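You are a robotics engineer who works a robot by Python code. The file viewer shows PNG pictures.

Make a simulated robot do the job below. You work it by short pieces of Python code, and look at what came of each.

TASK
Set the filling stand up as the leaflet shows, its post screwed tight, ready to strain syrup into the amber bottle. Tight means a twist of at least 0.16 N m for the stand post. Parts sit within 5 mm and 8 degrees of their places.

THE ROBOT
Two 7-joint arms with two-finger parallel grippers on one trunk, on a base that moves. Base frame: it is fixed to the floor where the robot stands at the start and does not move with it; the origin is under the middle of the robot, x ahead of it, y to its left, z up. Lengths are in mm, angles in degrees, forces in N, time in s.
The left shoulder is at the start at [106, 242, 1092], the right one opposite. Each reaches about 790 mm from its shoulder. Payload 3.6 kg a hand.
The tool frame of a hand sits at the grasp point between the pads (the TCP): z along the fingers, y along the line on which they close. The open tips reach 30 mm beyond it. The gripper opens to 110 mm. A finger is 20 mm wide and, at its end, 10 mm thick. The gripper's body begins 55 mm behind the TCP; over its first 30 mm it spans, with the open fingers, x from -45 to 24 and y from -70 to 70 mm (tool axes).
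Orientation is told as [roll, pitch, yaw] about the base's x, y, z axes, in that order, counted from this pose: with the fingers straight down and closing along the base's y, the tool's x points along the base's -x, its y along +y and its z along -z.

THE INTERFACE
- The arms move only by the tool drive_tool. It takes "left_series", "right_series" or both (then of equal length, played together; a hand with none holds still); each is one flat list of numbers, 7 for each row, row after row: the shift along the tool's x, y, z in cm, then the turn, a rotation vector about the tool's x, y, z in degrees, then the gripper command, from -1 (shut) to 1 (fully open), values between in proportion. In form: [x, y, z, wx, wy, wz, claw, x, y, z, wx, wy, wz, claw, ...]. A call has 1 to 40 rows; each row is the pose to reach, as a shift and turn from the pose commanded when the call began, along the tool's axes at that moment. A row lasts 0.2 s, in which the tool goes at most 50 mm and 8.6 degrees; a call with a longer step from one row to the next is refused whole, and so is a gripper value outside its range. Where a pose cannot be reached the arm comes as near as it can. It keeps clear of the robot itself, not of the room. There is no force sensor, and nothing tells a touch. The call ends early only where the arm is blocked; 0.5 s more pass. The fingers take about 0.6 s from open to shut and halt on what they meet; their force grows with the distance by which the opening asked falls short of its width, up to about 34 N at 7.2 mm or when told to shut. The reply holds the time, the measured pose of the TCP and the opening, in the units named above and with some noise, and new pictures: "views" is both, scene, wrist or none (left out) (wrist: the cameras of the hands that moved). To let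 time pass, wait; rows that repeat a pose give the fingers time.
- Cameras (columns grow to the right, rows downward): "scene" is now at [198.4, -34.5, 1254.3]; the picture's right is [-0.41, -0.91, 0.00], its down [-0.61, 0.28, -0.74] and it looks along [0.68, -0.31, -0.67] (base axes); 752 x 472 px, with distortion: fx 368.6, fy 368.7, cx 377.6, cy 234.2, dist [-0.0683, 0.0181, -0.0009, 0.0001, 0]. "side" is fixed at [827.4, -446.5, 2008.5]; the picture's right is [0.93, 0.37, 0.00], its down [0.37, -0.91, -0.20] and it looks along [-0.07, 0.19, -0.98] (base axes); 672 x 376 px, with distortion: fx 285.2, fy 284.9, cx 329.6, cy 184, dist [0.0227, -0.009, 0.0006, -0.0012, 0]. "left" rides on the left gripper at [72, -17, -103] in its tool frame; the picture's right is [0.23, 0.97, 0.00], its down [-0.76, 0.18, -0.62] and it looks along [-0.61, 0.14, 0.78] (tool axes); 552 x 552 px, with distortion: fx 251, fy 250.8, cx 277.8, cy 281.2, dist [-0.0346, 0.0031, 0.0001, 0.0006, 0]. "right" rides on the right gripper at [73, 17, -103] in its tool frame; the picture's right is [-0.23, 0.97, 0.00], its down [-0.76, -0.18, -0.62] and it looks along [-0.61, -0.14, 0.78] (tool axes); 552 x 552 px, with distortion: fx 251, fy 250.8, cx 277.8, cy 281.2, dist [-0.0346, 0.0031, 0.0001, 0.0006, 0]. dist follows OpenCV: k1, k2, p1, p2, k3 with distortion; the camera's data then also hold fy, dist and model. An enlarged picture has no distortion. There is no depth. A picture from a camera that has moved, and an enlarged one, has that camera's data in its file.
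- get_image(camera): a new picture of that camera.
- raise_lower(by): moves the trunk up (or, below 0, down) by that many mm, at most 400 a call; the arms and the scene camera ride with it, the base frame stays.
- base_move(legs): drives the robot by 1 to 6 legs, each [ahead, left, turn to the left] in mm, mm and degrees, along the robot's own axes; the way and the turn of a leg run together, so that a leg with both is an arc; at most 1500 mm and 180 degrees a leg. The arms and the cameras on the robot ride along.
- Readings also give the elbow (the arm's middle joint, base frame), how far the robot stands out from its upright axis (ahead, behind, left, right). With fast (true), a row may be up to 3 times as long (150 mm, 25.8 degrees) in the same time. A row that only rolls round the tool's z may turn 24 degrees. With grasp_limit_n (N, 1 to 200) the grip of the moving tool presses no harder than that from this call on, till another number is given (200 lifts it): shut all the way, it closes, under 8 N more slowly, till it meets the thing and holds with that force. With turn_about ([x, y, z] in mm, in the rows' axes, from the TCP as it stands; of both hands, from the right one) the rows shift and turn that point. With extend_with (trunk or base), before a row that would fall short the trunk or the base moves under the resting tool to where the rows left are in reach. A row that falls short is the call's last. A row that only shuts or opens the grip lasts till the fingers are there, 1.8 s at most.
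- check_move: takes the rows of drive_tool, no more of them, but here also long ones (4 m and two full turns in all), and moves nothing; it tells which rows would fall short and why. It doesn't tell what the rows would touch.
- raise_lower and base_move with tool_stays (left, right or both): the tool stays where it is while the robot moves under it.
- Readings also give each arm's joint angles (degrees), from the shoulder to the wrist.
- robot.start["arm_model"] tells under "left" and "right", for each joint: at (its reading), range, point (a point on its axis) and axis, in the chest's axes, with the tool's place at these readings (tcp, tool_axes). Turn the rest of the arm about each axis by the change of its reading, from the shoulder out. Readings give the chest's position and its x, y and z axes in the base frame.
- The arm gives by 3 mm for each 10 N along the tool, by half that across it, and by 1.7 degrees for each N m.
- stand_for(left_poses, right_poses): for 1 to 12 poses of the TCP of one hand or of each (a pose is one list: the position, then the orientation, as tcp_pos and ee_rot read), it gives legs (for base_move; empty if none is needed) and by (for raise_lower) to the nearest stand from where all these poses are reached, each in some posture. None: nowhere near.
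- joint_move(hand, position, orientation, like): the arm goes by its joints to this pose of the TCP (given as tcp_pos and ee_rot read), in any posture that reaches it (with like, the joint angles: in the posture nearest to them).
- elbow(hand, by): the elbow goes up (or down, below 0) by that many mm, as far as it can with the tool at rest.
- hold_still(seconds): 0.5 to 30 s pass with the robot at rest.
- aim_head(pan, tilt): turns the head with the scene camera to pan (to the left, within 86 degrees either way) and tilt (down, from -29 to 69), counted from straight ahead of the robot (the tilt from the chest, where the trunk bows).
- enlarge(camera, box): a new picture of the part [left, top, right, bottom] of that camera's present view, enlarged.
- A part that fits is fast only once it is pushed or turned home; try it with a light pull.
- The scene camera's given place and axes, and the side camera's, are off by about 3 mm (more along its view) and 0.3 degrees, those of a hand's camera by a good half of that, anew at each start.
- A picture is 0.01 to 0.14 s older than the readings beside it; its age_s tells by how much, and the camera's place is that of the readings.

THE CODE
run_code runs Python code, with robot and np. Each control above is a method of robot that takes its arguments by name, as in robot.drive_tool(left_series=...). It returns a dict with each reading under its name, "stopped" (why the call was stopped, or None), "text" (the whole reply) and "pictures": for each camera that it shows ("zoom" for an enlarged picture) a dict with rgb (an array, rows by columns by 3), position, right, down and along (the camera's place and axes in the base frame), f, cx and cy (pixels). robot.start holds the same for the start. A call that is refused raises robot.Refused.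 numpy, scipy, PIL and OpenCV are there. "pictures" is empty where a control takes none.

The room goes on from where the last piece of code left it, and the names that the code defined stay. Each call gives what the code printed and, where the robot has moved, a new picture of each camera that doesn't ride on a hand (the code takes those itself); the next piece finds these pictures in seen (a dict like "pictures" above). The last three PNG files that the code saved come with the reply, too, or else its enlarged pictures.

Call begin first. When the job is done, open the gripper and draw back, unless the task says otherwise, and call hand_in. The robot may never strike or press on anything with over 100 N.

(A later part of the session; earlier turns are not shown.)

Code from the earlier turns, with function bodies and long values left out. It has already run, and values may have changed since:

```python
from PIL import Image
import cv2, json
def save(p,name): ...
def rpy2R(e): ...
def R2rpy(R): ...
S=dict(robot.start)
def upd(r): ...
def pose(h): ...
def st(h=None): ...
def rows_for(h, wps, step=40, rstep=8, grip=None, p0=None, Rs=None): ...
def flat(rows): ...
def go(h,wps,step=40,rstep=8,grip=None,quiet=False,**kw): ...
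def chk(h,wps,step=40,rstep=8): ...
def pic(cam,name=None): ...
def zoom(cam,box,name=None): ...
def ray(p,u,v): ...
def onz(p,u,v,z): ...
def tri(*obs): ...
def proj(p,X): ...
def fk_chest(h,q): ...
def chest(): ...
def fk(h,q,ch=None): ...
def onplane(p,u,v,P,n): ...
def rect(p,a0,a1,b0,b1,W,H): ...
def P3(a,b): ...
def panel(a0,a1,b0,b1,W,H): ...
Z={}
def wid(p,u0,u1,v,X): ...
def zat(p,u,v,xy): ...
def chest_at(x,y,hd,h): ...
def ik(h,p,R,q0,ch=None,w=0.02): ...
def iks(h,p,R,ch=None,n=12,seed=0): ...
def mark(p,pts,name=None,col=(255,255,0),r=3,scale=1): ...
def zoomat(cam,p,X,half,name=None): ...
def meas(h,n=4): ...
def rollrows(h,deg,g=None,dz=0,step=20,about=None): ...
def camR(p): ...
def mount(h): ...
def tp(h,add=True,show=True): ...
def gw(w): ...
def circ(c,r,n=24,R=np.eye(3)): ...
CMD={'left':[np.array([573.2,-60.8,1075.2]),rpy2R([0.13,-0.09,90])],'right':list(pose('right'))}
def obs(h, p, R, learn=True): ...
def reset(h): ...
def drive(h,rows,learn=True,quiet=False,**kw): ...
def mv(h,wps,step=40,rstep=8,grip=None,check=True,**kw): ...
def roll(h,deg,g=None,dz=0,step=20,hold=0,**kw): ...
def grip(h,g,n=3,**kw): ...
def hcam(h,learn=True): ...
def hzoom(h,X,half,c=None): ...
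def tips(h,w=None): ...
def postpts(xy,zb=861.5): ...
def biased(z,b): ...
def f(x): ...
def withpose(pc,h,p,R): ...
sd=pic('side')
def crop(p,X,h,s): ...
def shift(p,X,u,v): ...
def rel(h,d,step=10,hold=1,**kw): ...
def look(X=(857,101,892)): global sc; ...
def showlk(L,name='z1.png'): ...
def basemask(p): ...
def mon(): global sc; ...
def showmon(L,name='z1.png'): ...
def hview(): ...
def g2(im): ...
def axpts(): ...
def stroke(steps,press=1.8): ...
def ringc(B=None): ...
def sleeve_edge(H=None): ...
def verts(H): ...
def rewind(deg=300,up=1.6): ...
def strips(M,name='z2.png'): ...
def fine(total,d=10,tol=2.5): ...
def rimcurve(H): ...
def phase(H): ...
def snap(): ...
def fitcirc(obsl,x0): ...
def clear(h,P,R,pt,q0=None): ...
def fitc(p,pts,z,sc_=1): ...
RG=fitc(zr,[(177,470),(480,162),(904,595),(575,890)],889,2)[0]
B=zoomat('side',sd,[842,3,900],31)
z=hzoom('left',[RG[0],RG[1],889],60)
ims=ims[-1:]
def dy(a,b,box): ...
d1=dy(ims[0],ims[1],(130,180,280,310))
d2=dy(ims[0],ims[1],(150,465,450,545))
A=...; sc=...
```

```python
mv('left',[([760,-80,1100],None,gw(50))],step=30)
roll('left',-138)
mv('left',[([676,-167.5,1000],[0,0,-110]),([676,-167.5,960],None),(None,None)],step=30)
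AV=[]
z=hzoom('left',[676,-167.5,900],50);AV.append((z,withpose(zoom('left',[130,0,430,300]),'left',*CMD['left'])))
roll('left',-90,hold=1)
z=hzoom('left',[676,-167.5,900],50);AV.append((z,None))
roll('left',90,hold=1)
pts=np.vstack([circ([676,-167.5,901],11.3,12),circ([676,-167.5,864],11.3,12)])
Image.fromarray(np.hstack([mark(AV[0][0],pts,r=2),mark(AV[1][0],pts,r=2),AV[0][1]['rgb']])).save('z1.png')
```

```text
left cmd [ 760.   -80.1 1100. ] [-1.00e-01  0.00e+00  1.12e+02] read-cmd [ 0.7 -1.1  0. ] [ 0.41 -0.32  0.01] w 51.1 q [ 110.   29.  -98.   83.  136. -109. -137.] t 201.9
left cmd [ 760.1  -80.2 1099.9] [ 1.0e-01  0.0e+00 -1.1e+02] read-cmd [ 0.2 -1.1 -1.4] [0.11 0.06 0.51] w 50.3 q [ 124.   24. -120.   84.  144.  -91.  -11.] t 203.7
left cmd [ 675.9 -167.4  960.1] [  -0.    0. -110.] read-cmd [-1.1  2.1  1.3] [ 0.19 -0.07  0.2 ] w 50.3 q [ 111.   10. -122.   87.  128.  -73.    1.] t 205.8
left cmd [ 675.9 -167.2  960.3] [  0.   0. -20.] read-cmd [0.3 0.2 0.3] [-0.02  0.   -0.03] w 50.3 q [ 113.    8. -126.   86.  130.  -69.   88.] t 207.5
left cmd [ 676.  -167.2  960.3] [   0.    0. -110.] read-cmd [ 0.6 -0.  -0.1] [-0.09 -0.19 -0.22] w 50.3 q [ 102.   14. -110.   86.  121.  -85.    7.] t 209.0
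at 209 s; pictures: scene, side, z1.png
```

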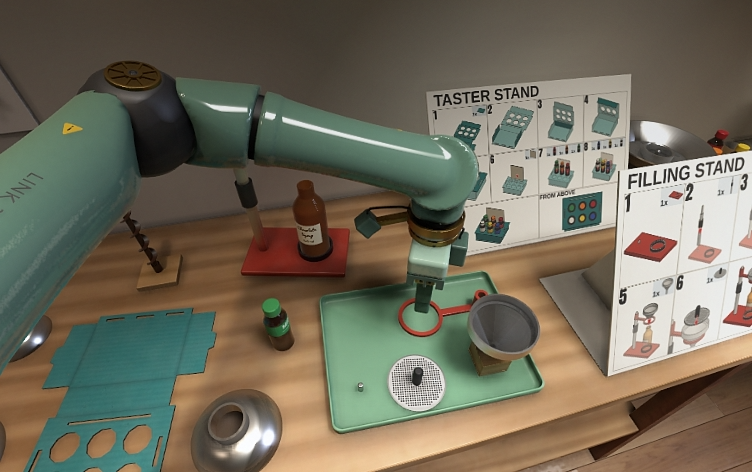

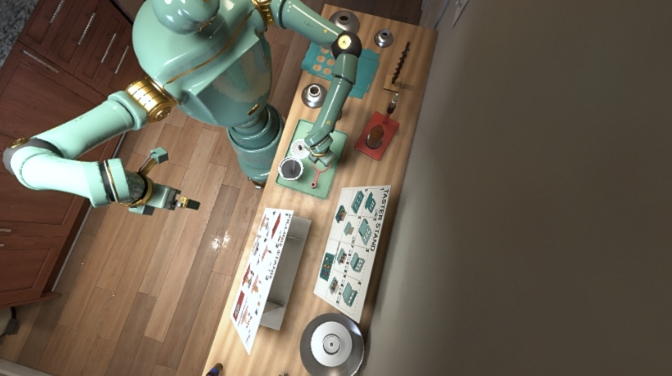

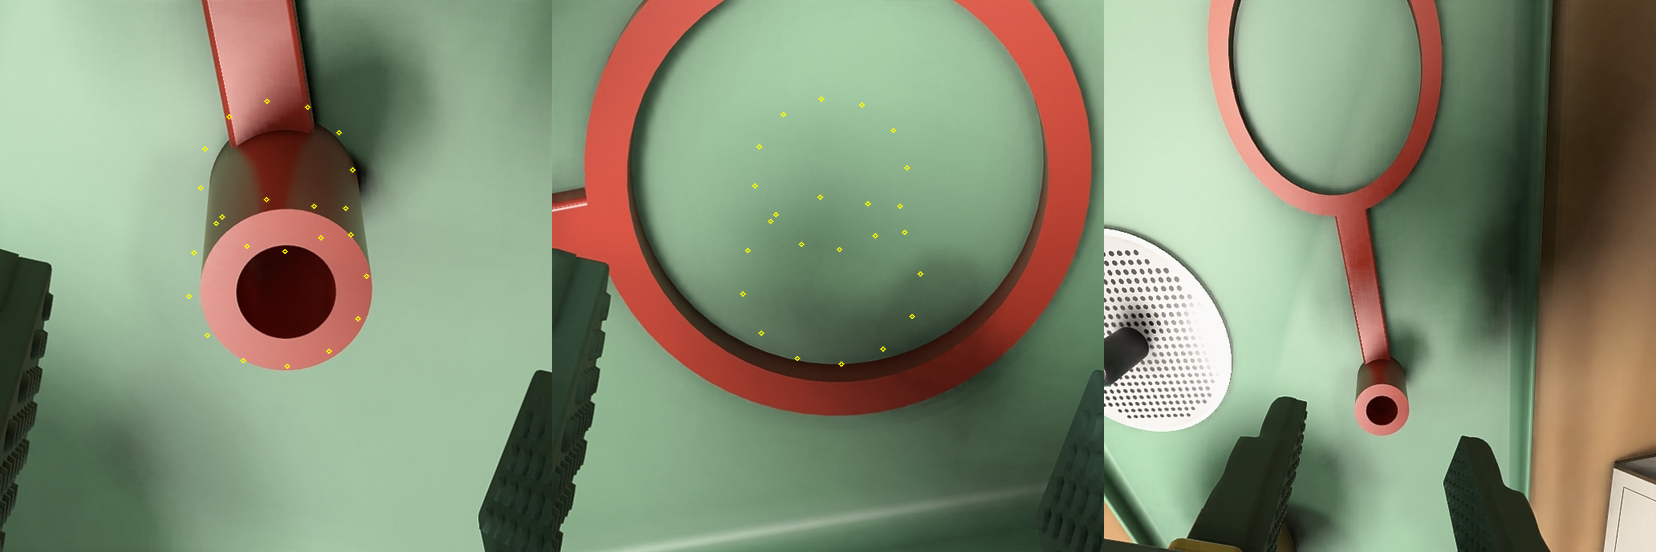

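```python
mv('left',[([676,-167.5,1080],None),(None,None)],step=30)
a1=zoom('side',[268,98,368,203]);upd(robot.hold_still(seconds=3))
a2=zoom('side',[268,98,368,203]);c=hcam('left');z=withpose(zoom('left',[130,30,430,330]),'left',*CMD['left'])
Image.fromarray(np.vstack([Z['tray_sd']['rgb'],a1['rgb'],a2['rgb']])).save('z1.png');save(z,'z2.png');AV=[z]
```

```text
left cmd [ 675.9 -167.6 1080. ] [   0.    0. -110.] read-cmd [-1.1 -1.  -0.1] [-0.08 -0.18  0.1 ] w 50.3 q [ 115.   15. -105.   87.  137.  -97.   10.] t 210.4
at 213 s; pictures: scene, side, z1.png, z2.png
```

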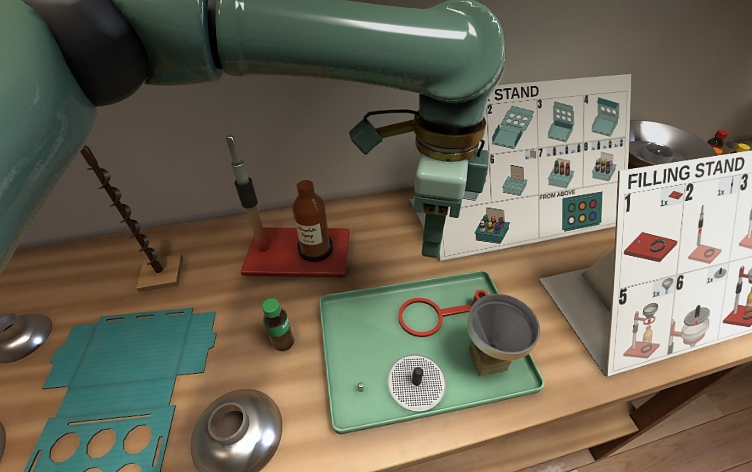

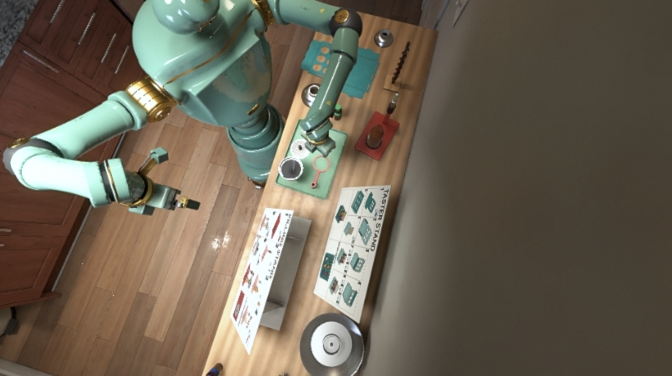

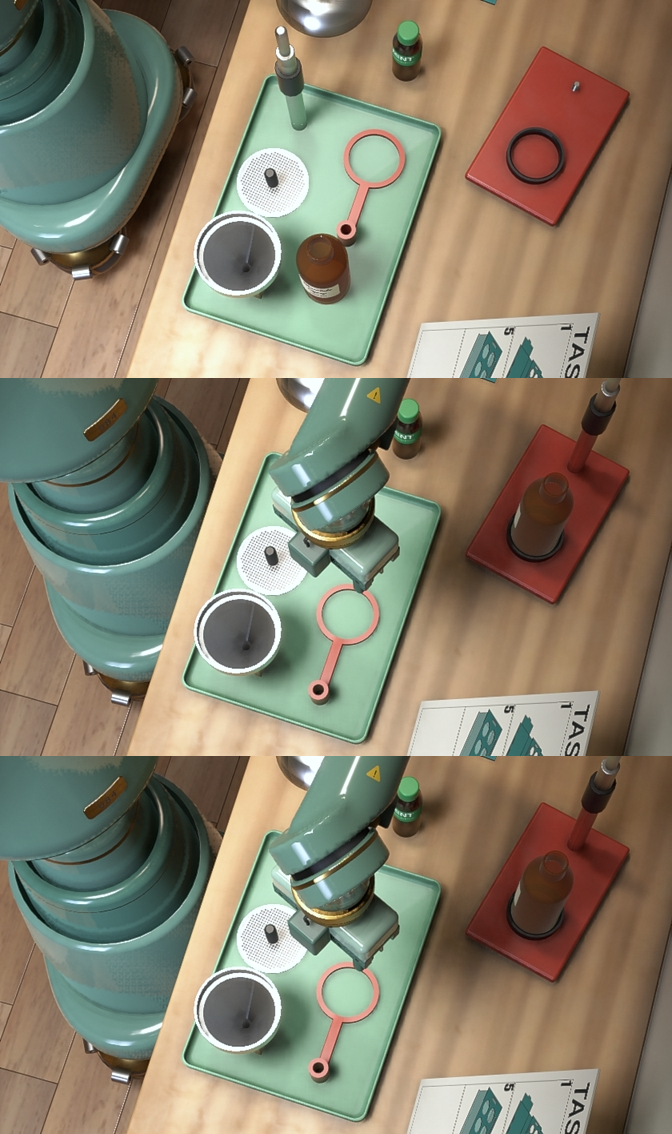

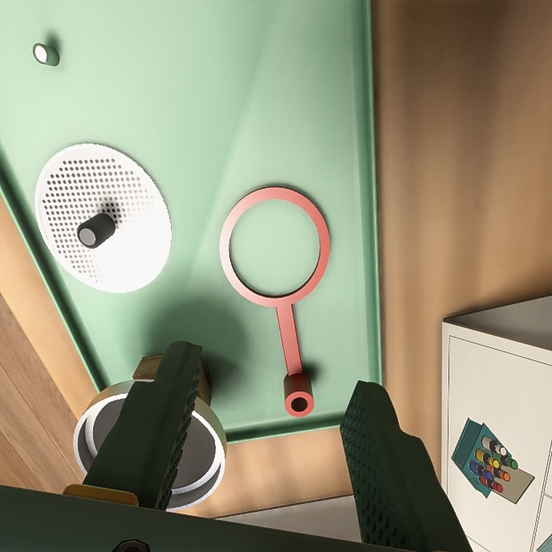

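```python
s0_=onz(AV[0],299.5,404.5,900);print(s0_)
mv('left',[([s0_[0],s0_[1],1020],[0,0,-100],gw(36)),(None,None)],step=25)
AV=[]
for d in(0,-90):
    if d: roll('left',d,hold=1)
    c=hcam('left');AV.append((hzoom('left',[*s0_[:2],900],46,c),withpose(zoom('left',[130,0,430,300]),'left',*CMD['left'])))
pts=np.vstack([circ([*s0_[:2],900],11,12)])
Image.fromarray(np.vstack([np.hstack([mark(a[0],pts,r=2) for a in AV]),np.hstack([a[1]['rgb'] for a in AV])])).save('z1.png')
```

```text
[ 683.68885917 -265.29337734  900.        ]
left cmd [ 683.7 -265.2 1020. ] [   0.   -0. -100.] read-cmd [ 0.   1.  -0.4] [-0.21 -0.06  0.1 ] w 36.2 q [ 105.   -5. -107.   59.  135.  -95.   12.] t 215.1
left cmd [ 683.7 -265.2 1020. ] [ -0.  -0. -10.] read-cmd [ 0.5 -0.5 -0.3] [ 0.1  -0.1   0.08] w 36.2 q [ 110.   -7. -116.   58.  142.  -89.   97.] t 216.5
at 217 s; pictures: scene, side, z1.png
```

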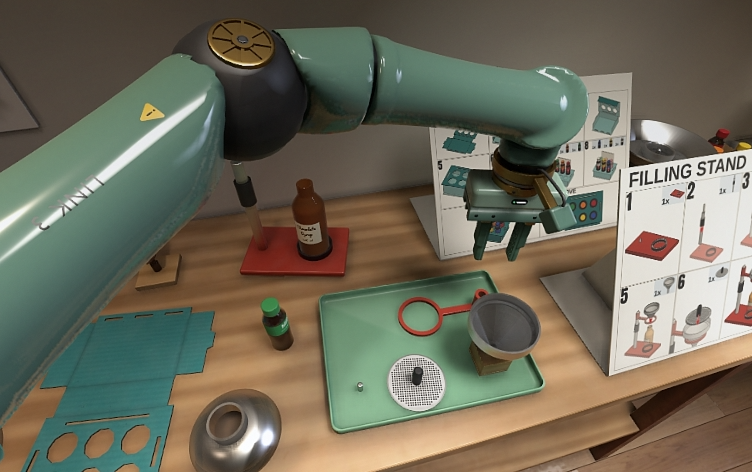

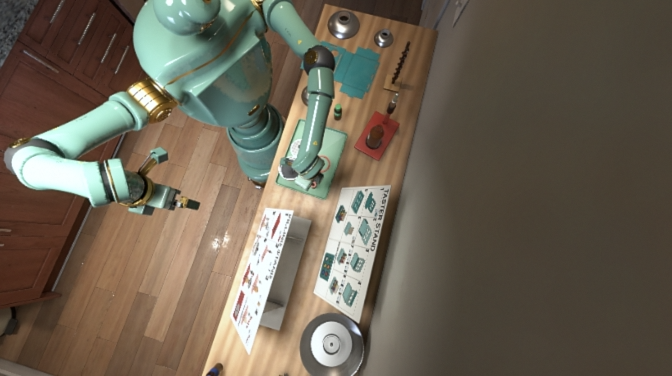

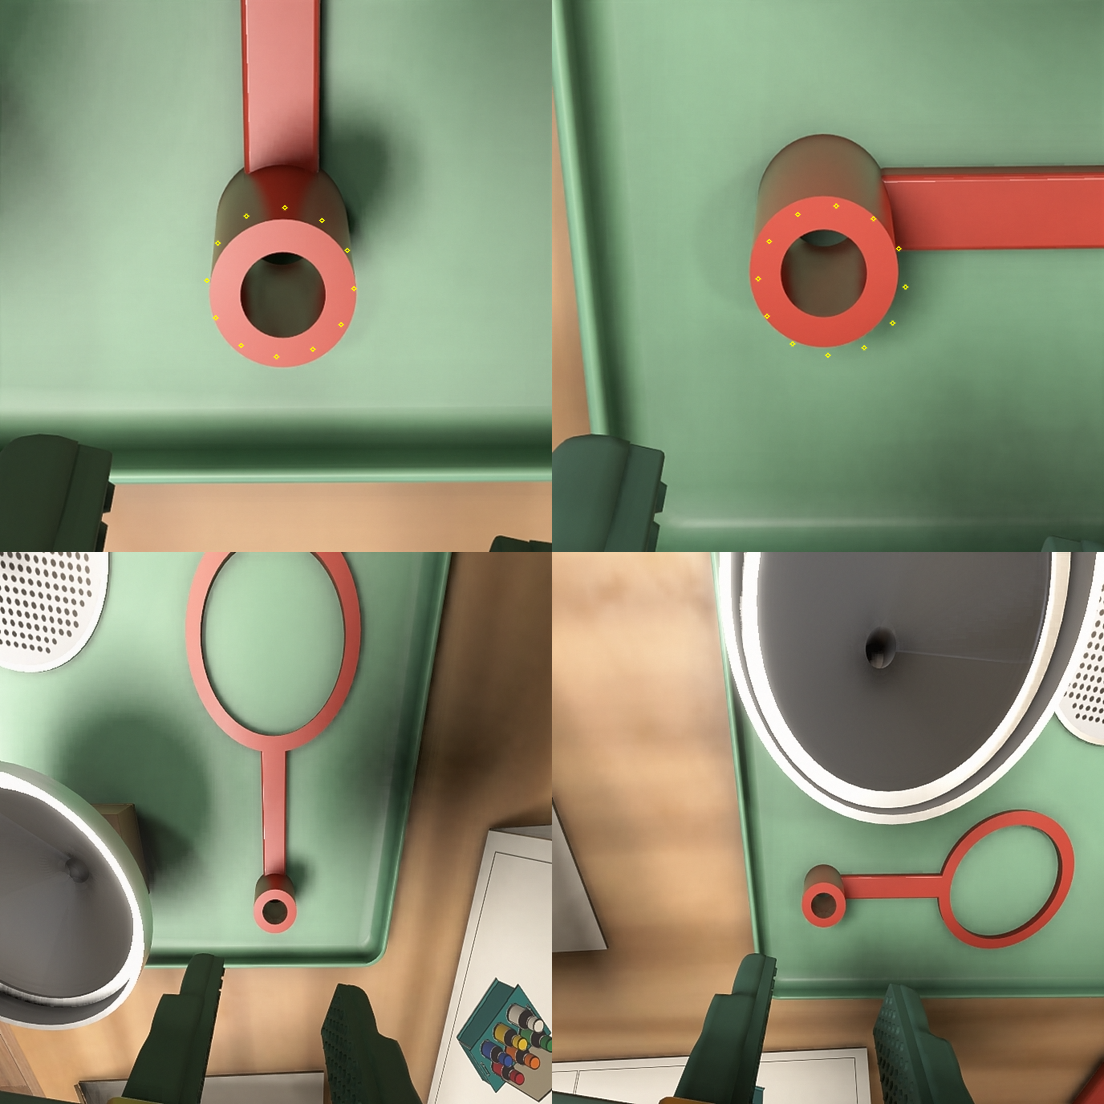

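```python
SL,e=tri((AV[0][0],283,294.5),(AV[1][0],272,272.5));print(SL,e,wid(AV[0][0],209,357,0,SL))
for z_ in(897,900): print(z_,onz(AV[0][0],283,294.5,z_).round(1),onz(AV[1][0],272,272.5,z_).round(1))
print('bottom edge',[np.linalg.norm(onz(AV[1][0],272,134,z_)[:2]-SL[:2]).round(1) for z_ in(860,862,864,866)])
AR,res=fitc(AV[1][1],[(937-552,898-552),(1075-552,860-552),(1012-552,811-552),(997-552,947-552)],869);print(AR,res)
print('arm dir',np.degrees(np.arctan2(*(AR[:2]-SL[:2])[::-1])),np.linalg.norm(AR[:2]-SL[:2]))
print('bar',np.degrees(np.arctan2(*(onz(AV[0][1],276.5,205,869)-onz(AV[0][1],274.5,315,869))[:2][::-1])))
print('tray rim',onz(AV[0][0],283,465,875).round(1),'floor edge',onz(AV[0][0],283,415,863).round(1))
print('funnel near rim',onz(AV[1][1],340,273,968).round(1))
```

```text
[ 683.7 -267.   897.8] [0.8 0.8] 22.370630200082886
897 [ 684.3 -267.8  897. ] [ 683.3 -266.4  897. ]
900 [ 684.2 -266.8  900. ] [ 682.3 -266.5  900. ]
bottom edge [np.float64(11.0), np.float64(11.5), np.float64(11.9), np.float64(12.4)]
[ 675.89 -166.35   36.59] [ 0.38  0.38 -0.41 -0.35]
arm dir 94.43701106850152 100.95255618358557
bar 92.16467517753811
tray rim [ 686.6 -305.6  875. ] floor edge [ 686.4 -301.3  863. ]
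funnel near rim [ 634.4 -247.5  968. ]
at 217 s; pictures: none, as the robot has not moved
```

```python
mv('left',[([683.7,-266.8,940],[0,0,-10]),(None,None)],step=20)
z=hzoom('left',[683.7,-266.9,895],60);a_=mark(z,np.vstack([circ([683.7,-266.9,898],11.2,12),tips('left')]),r=2)
red=z['rgb'].astype(int);u,v=proj(z,[683.7-8.5,-266.9,898])[0].astype(int);px=red[v,u];print(px)
if px[0]>px[1]*1.2:
    mv('left',[([683.7,-266.8,904],None),(None,None)],step=10)
z=hzoom('left',[683.7,-266.9,885],90);b_=mark(z,np.vstack([circ([683.7,-266.9,898],11.2,12),tips('left')]),r=2)
Image.fromarray(np.hstack([a_,b_])).save('z1.png')
sc=pic('scene');zoomat('scene',sc,[650,-260,960],55,'z2.png');
```

```text
left cmd [ 683.6 -266.7  940.1] [  0.  -0. -10.] read-cmd [-1.2  1.7  0.8] [ 0.1  -0.02 -0.2 ] w 36.2 q [ 101.   -8. -118.   55.  134.  -82.   94.] t 218.0
[209  79  62]
left cmd [ 683.7 -266.8  903.9] [  0.   0. -10.] read-cmd [ 0.1 -0.5 -1.4] [ 0.09 -0.03 -0.17] w 36.2 q [  95.  -10. -118.   50.  131.  -80.   92.] t 219.2
at 219 s; pictures: scene, side, z1.png, z2.png
```

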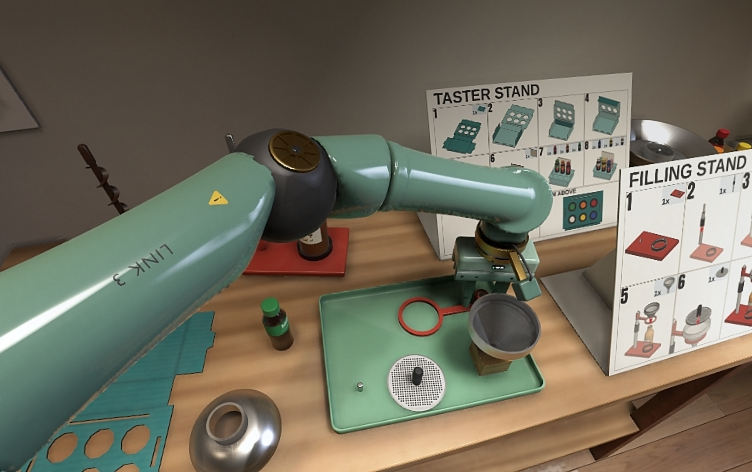

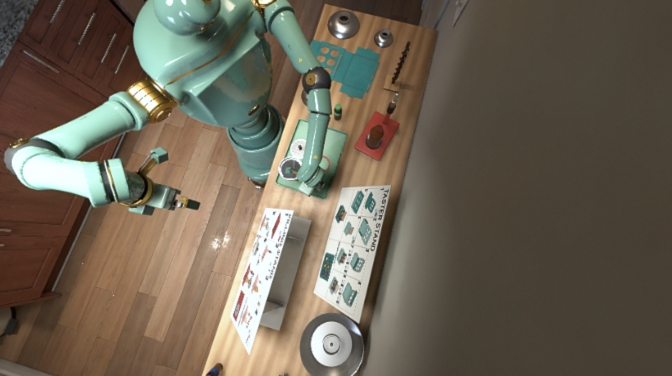

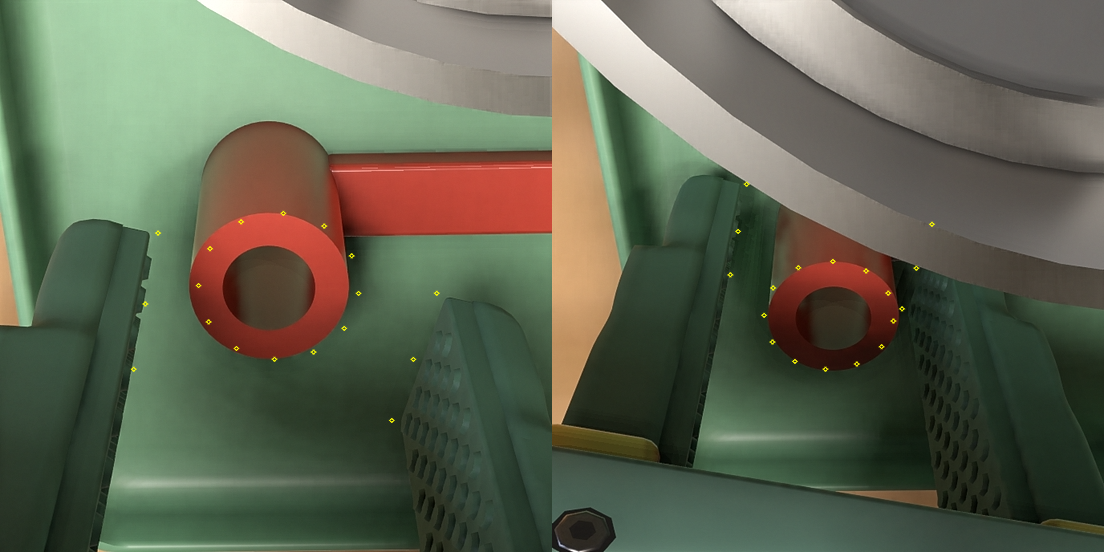

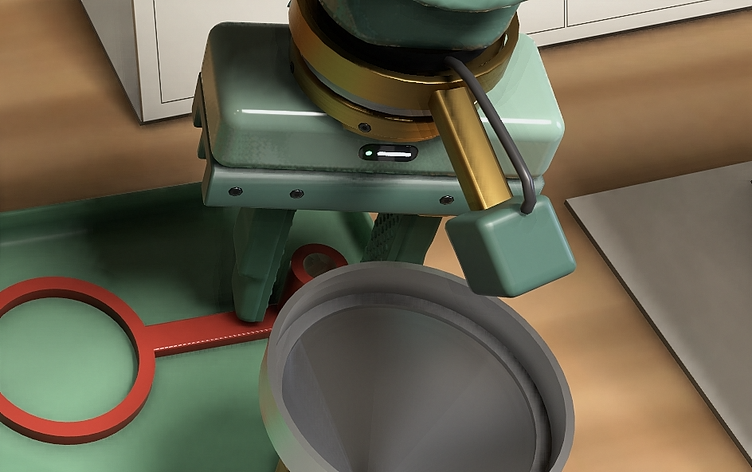

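```python
grip('left',-1,n=4,grasp_limit_n=25)
ZG=CMD['left'][0][2];print(ZG)
rel('left',[0,0,12],step=6)
mv('left',[([684,-266,1040],None),(None,None)],step=25)
p,R=CMD['left'];c=hcam('left');zA=withpose(zoom('left',[220,100,552,432]),'left',p,R)
ringc_t=np.array([100*np.cos(np.radians(93.5)),100*np.sin(np.radians(93.5)),0])
mark(zA,np.vstack([circ(p+[0,0,898-ZG],11.2,12),circ(p+ringc_t+[0,0,869-ZG],36.5)]),'z1.png',r=1,scale=2);
```

```text
left cmd [ 683.8 -266.8  903.8] [  0.    0.  -10.1] read-cmd [-0.1 -0.1 -1.3] [ 0.08  0.07 -0.16] w 20.8 q [  95.  -10. -118.   50.  131.  -80.   92.] t 220.8
903.8380968902961
left cmd [ 683.8 -266.8  915.8] [  0.    0.  -10.1] read-cmd [ 0.5  0.9 -0. ] [ 0.08  0.06 -0.15] w 20.8 q [  97.  -10. -118.   52.  131.  -81.   93.] t 221.7
left cmd [ 684.  -266.1 1040. ] [  0.    0.  -10.1] read-cmd [-0.5 -1.1  0.2] [ 0.07  0.06 -0.14] w 20.8 q [ 111.   -7. -114.   58.  144.  -92.   98.] t 223.4
at 223 s; pictures: scene, side, z1.png
```

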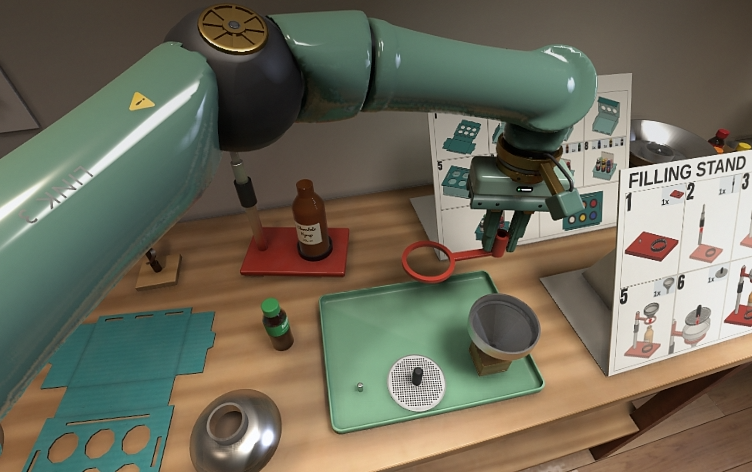

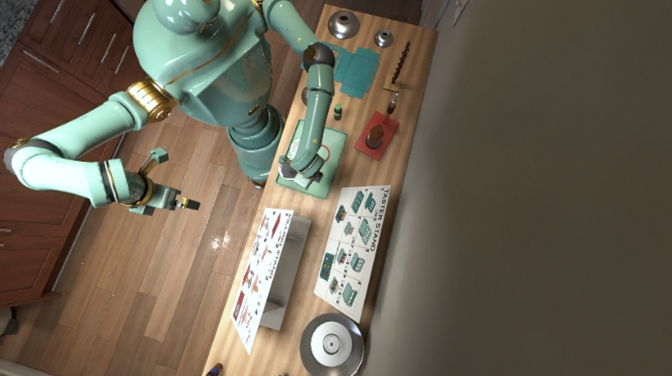

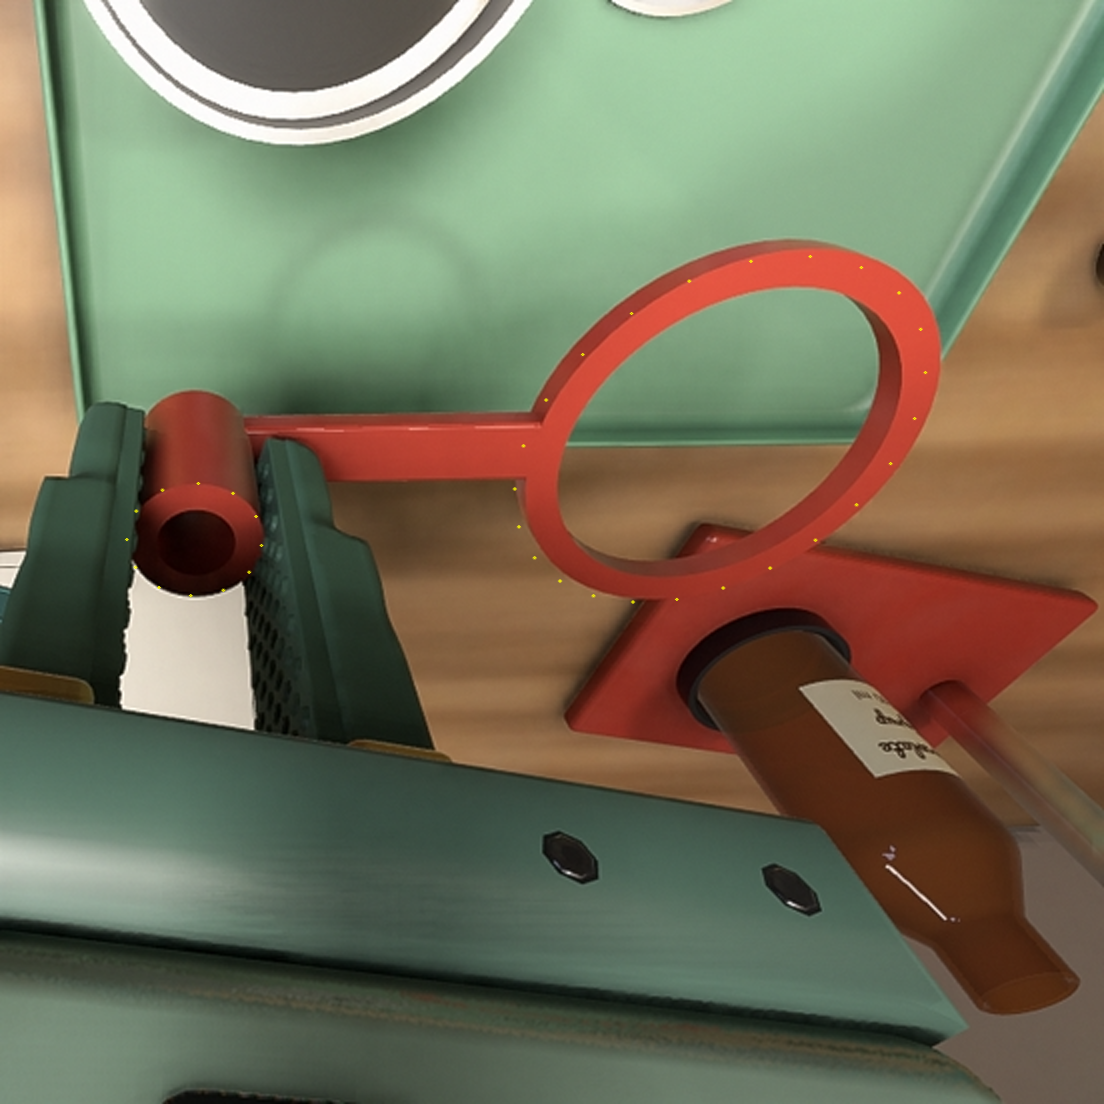

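```python
mv('left',[([684,-240,1120],None),([700,-60,1200],[0,0,-40])],step=30)
roll('left',164,step=12)
mv('left',[([857.5,98.4,1200],[0,0,156]),(None,None)],step=25);print(S['left_elbow'])
p,R=CMD['left'];z=hzoom('left',[857.5,98.4,1120],60);mark(z,np.vstack([circ([857.5,98.4,1115.5],4,8),circ([857.5,98.4,1068],9.5,12)]),'z1.png',r=1);PV=[z]
sc=pic('scene');zoomat('scene',sc,[850,60,1110],65,'z2.png');zoomat('side',sd,[850,60,1100],40,'z3.png');
```

```text
left cmd [ 700.1  -59.9 1199.8] [ -0.  -0. -40.] read-cmd [ 1.1  1.  -2.1] [-0.13 -0.15 -0.1 ] w 20.8 q [ 128.   32. -102.   94.  154. -114.   79.] t 226.4
left cmd [ 700.1  -60.  1199.8] [  0.   0. 156.] read-cmd [ 0.9 -0.7 -0.1] [-0.12 -0.04  0.31] w 20.8 q [ 110.   32.  -78.   94.  155. -137.  -65.] t 230.4
left cmd [ 857.3   98.3 1200. ] [  0.   0. 156.] read-cmd [-3.  -1.2 -0.5] [-0.17 -0.14  0.3 ] w 20.8 q [ 107.   43.  -78.   66.  147. -145. -100.] t 232.8
[646.6, 269.6, 1284.8]
at 233 s; pictures: scene, side, z1.png, z2.png, z3.png
```

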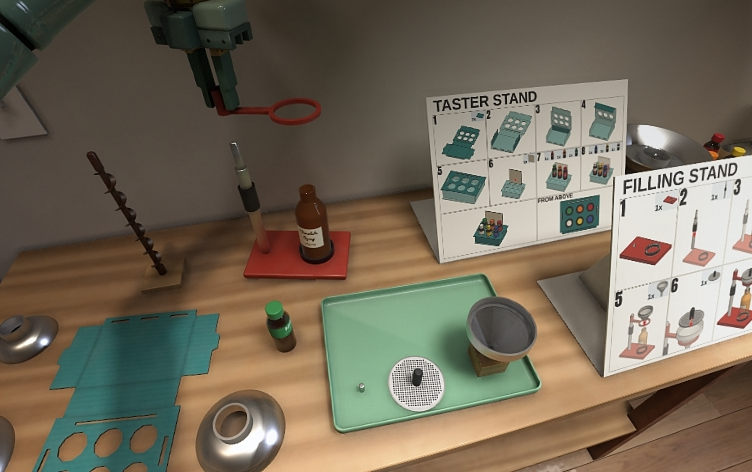

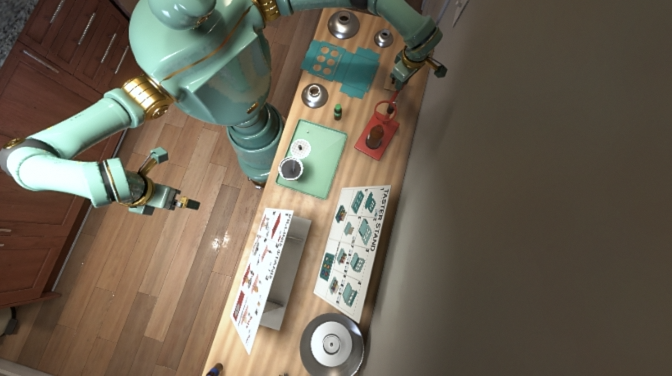

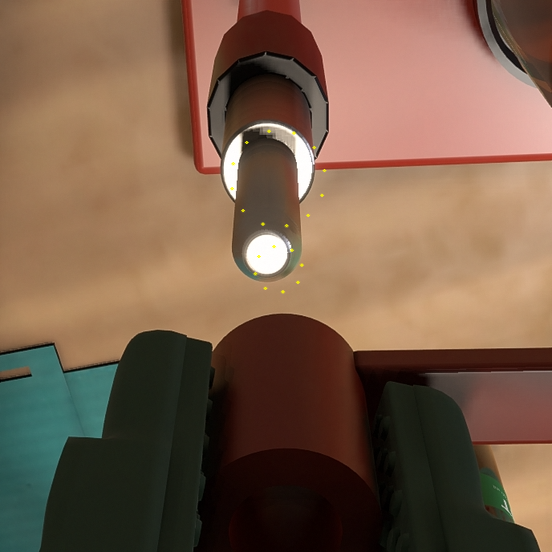

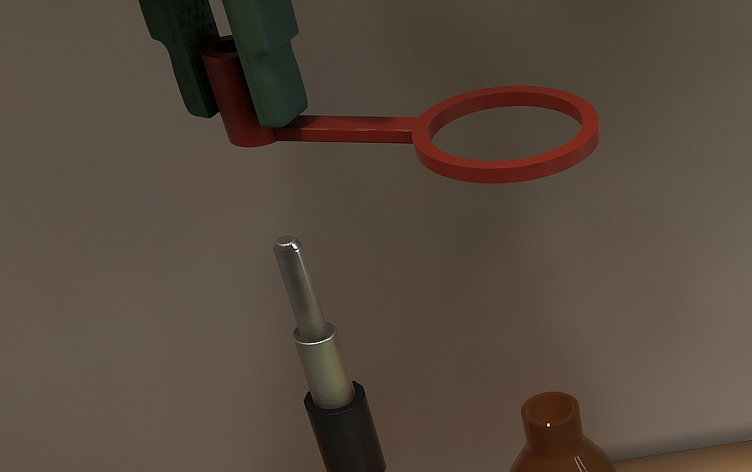

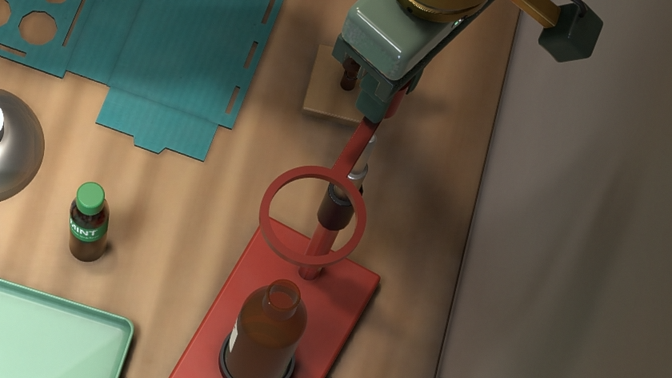

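```python
z=PV[0];X=onz(z,267,254,1115.5);print(X.round(1),onz(z,268,166,1068).round(1))
mv('left',[([X[0],X[1],1180],None),([X[0],X[1],1166],None),(None,None)],step=10)
def lookpin():
    global sc
    p,R=CMD['left'];z=hzoom('left',[p[0],p[1],p[2]-55],46);sc=pic('scene');A=zoomat('scene',sc,[857,100,1120],39)
    return z,crop(A,[857,101,1122],138,2)
z,A=lookpin();p=CMD['left'][0]
Image.fromarray(np.hstack([mark(z,np.vstack([circ([p[0],p[1],1115.5],4,8),circ([p[0],p[1],1068],9.5,12),circ([p[0],p[1],p[2]-42],11.2,12)]),r=1),A['rgb']])).save('z1.png')
```

```text
[ 860.4   99.7 1115.5] [ 860.4   99.8 1068. ]
left cmd [ 860.4   99.8 1166. ] [  0.    0.  156.1] read-cmd [-0.2  1.1 -0.1] [0.06 0.11 0.26] w 20.8 q [ 102.   44.  -75.   68.  141. -141. -103.] t 234.1
at 234 s; pictures: scene, side, z1.png
```

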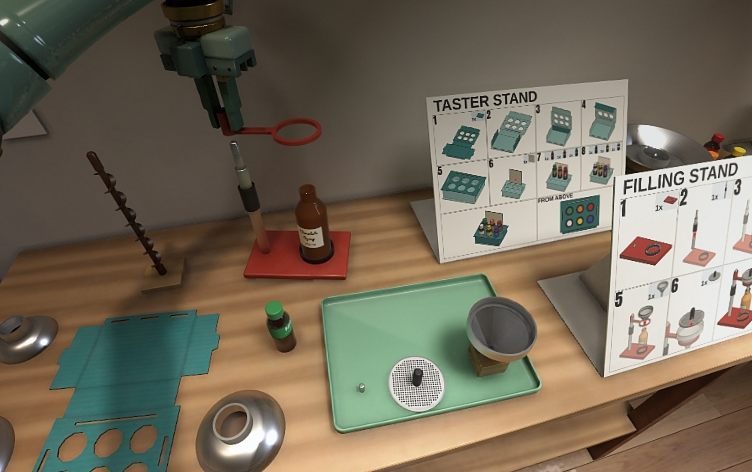

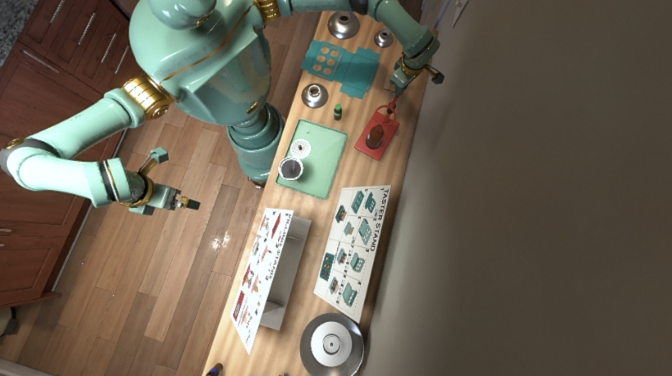

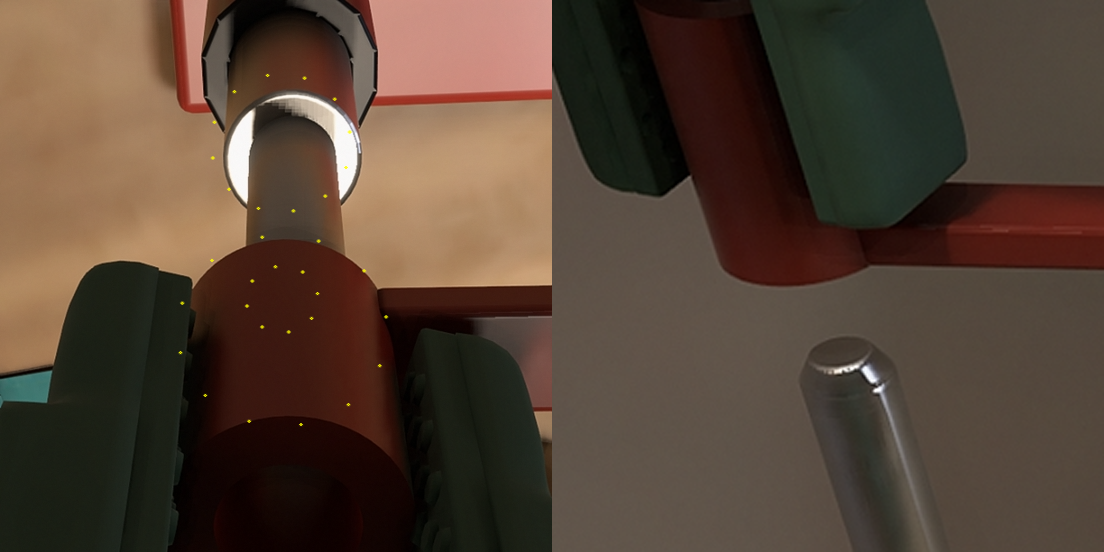

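```python
X=onz(z,293-2,164,1068);print(X.round(1))
mv('left',[([X[0],X[1],1163],None),(None,None),(None,None)],step=10,learn=False)
def showpin():
    z,A=lookpin();p=CMD['left'][0];B=zoomat('side',sd,[857,101,1115],31)
    im=np.hstack([mark(z,np.vstack([circ([p[0],p[1],1068],9.5,12),circ([p[0],p[1],p[2]-42],11.2,12)]),r=1),A['rgb'],crop(B,[857,101,1115],69,4)['rgb']]);return z,im
z,im=showpin();Image.fromarray(im).save('z1.png')
```

```text
[ 857.5   98.8 1068. ]
left cmd [ 857.5   98.8 1163. ] [  0.    0.  156.1] read-cmd [0.7 0.4 0.2] [0.06 0.1  0.23] w 20.8 q [ 102.   45.  -75.   70.  141. -140. -103.] t 234.8
at 235 s; pictures: scene, side, z1.png
```

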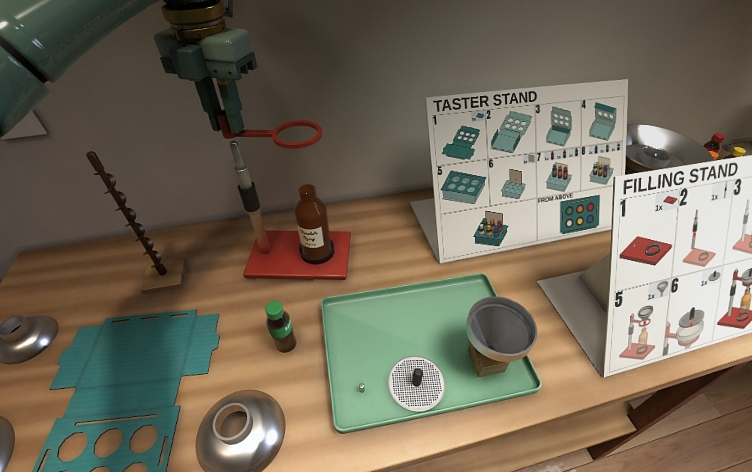

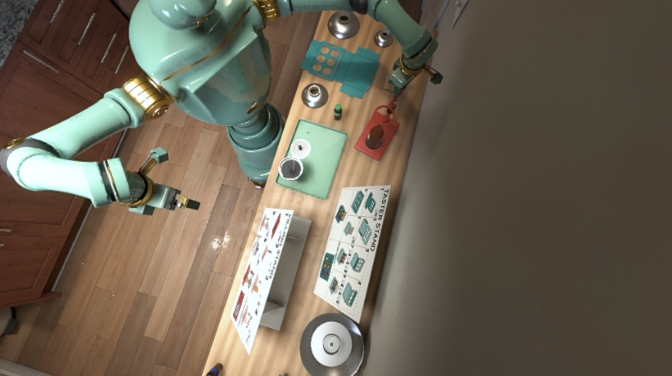

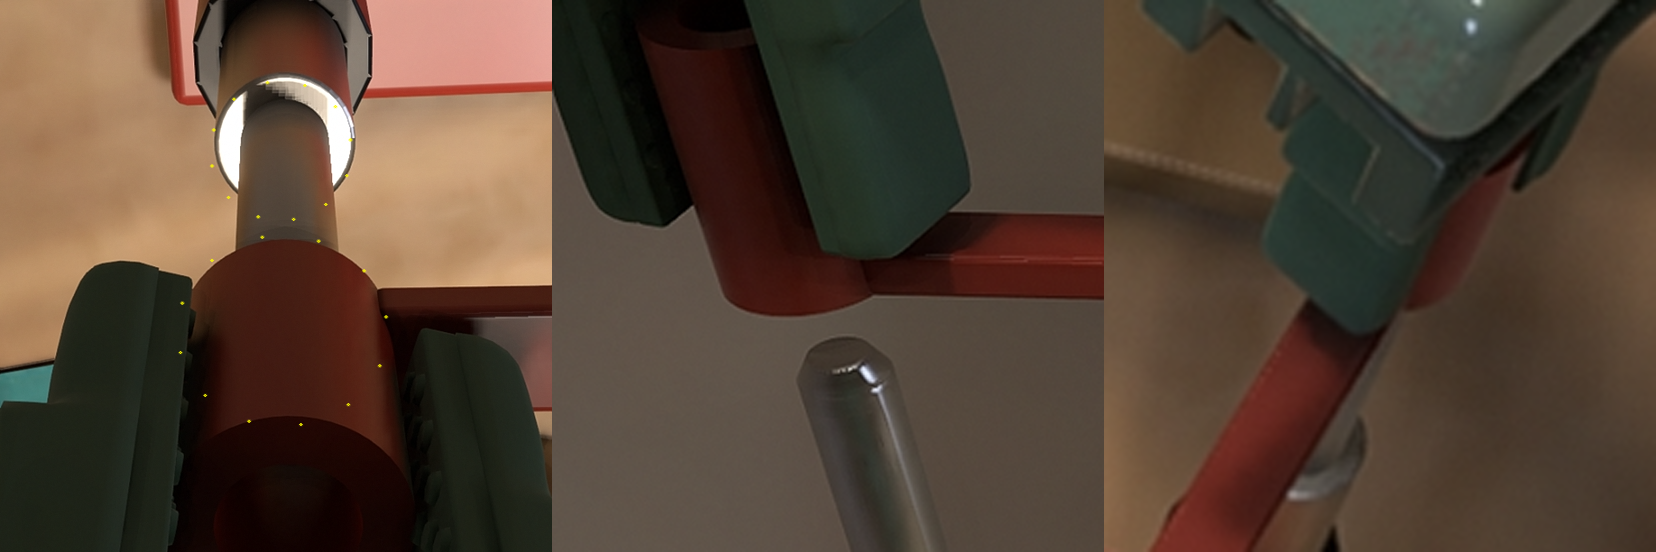

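```python
rel('left',[0.8,-0.1,0],learn=False,quiet=True)
ims=[]
for dz in(-12,-15):
    rel('left',[0,0,dz],step=4,learn=False);z,im=showpin();ims.append(im)
Image.fromarray(np.vstack(ims)).save('z1.png')
```

```text
left cmd [ 858.3   98.7 1151. ] [  0.    0.  156.1] read-cmd [ 0.4  0.1 -0.8] [0.02 0.01 0.21] w 20.8 q [  99.   45.  -74.   70.  138. -138. -104.] t 236.3
left cmd [ 858.2   98.6 1136.1] [  0.    0.  156.1] read-cmd [-0.1  0.3  0.1] [-0.03  0.14  0.09] w 20.8 q [  97.   46.  -73.   71.  136. -137. -105.] t 237.3
at 237 s; pictures: scene, side, z1.png
```

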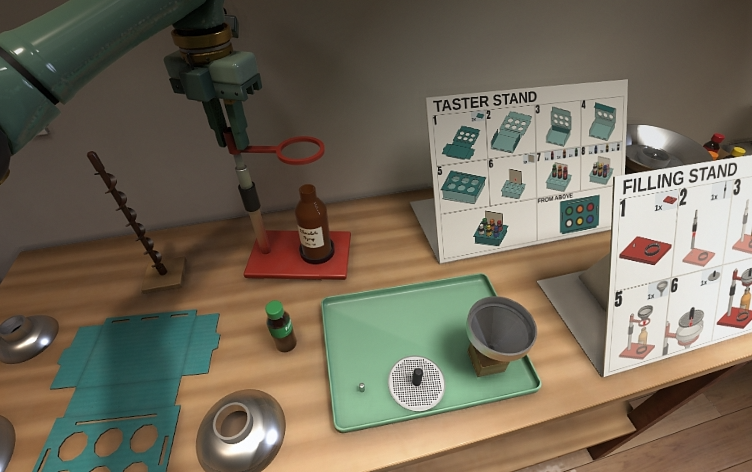

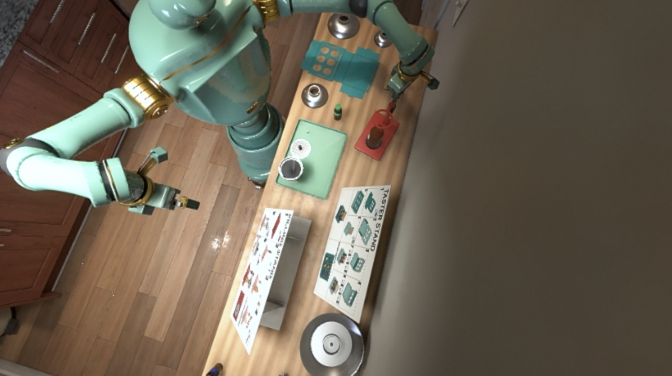

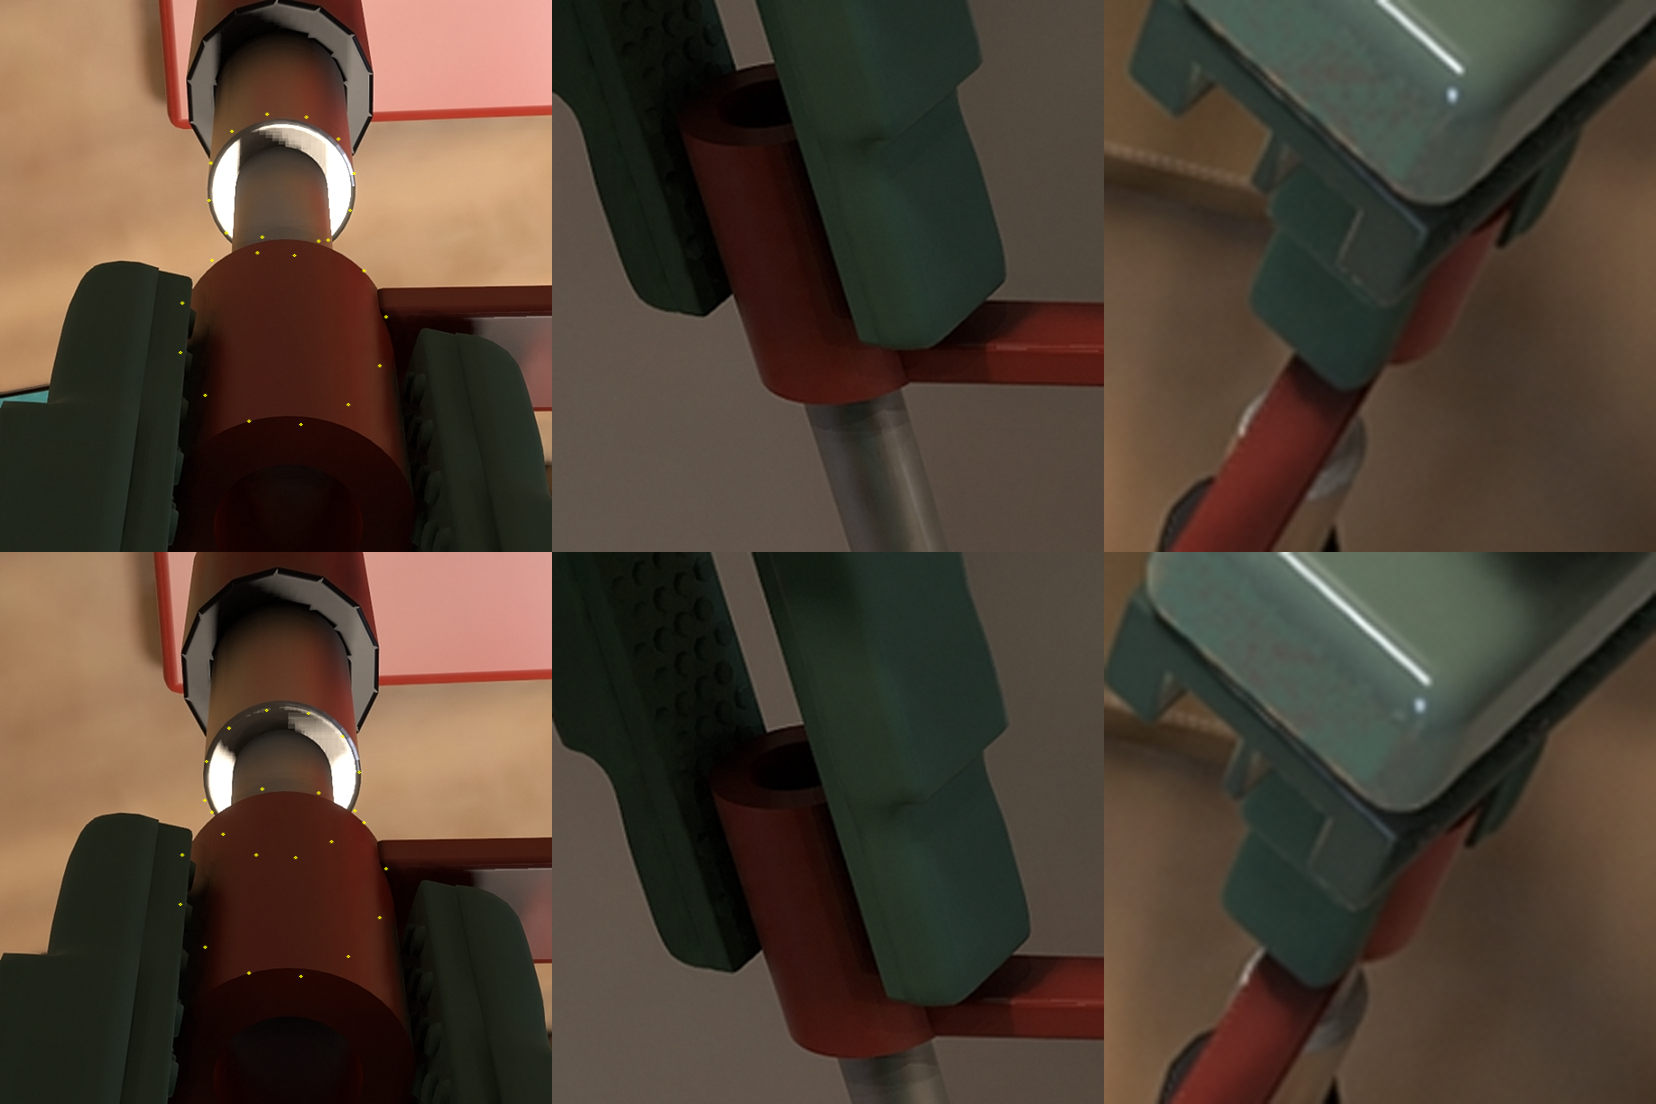

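```python
rel('left',[0,0,-23],step=5,learn=False)
sc=pic('scene');A=zoomat('scene',sc,[850,50,1060],48,'z1.png');B=zoomat('side',sd,[845,30,1040],31,'z2.png')
p,R=CMD['left'];c=hcam('left',learn=False);zA=withpose(zoom('left',[240,110,520,390]),'left',p,R);save(zA,'z3.png')
```

```text
left cmd [ 858.2   98.6 1113.2] [  0.   -0.  156.1] read-cmd [-1.3  0.   0.3] [-0.07  0.02  0.08] w 20.8 q [  94.   46.  -71.   73.  132. -134. -107.] t 238.7
at 239 s; pictures: scene, side, z1.png, z2.png, z3.png
```

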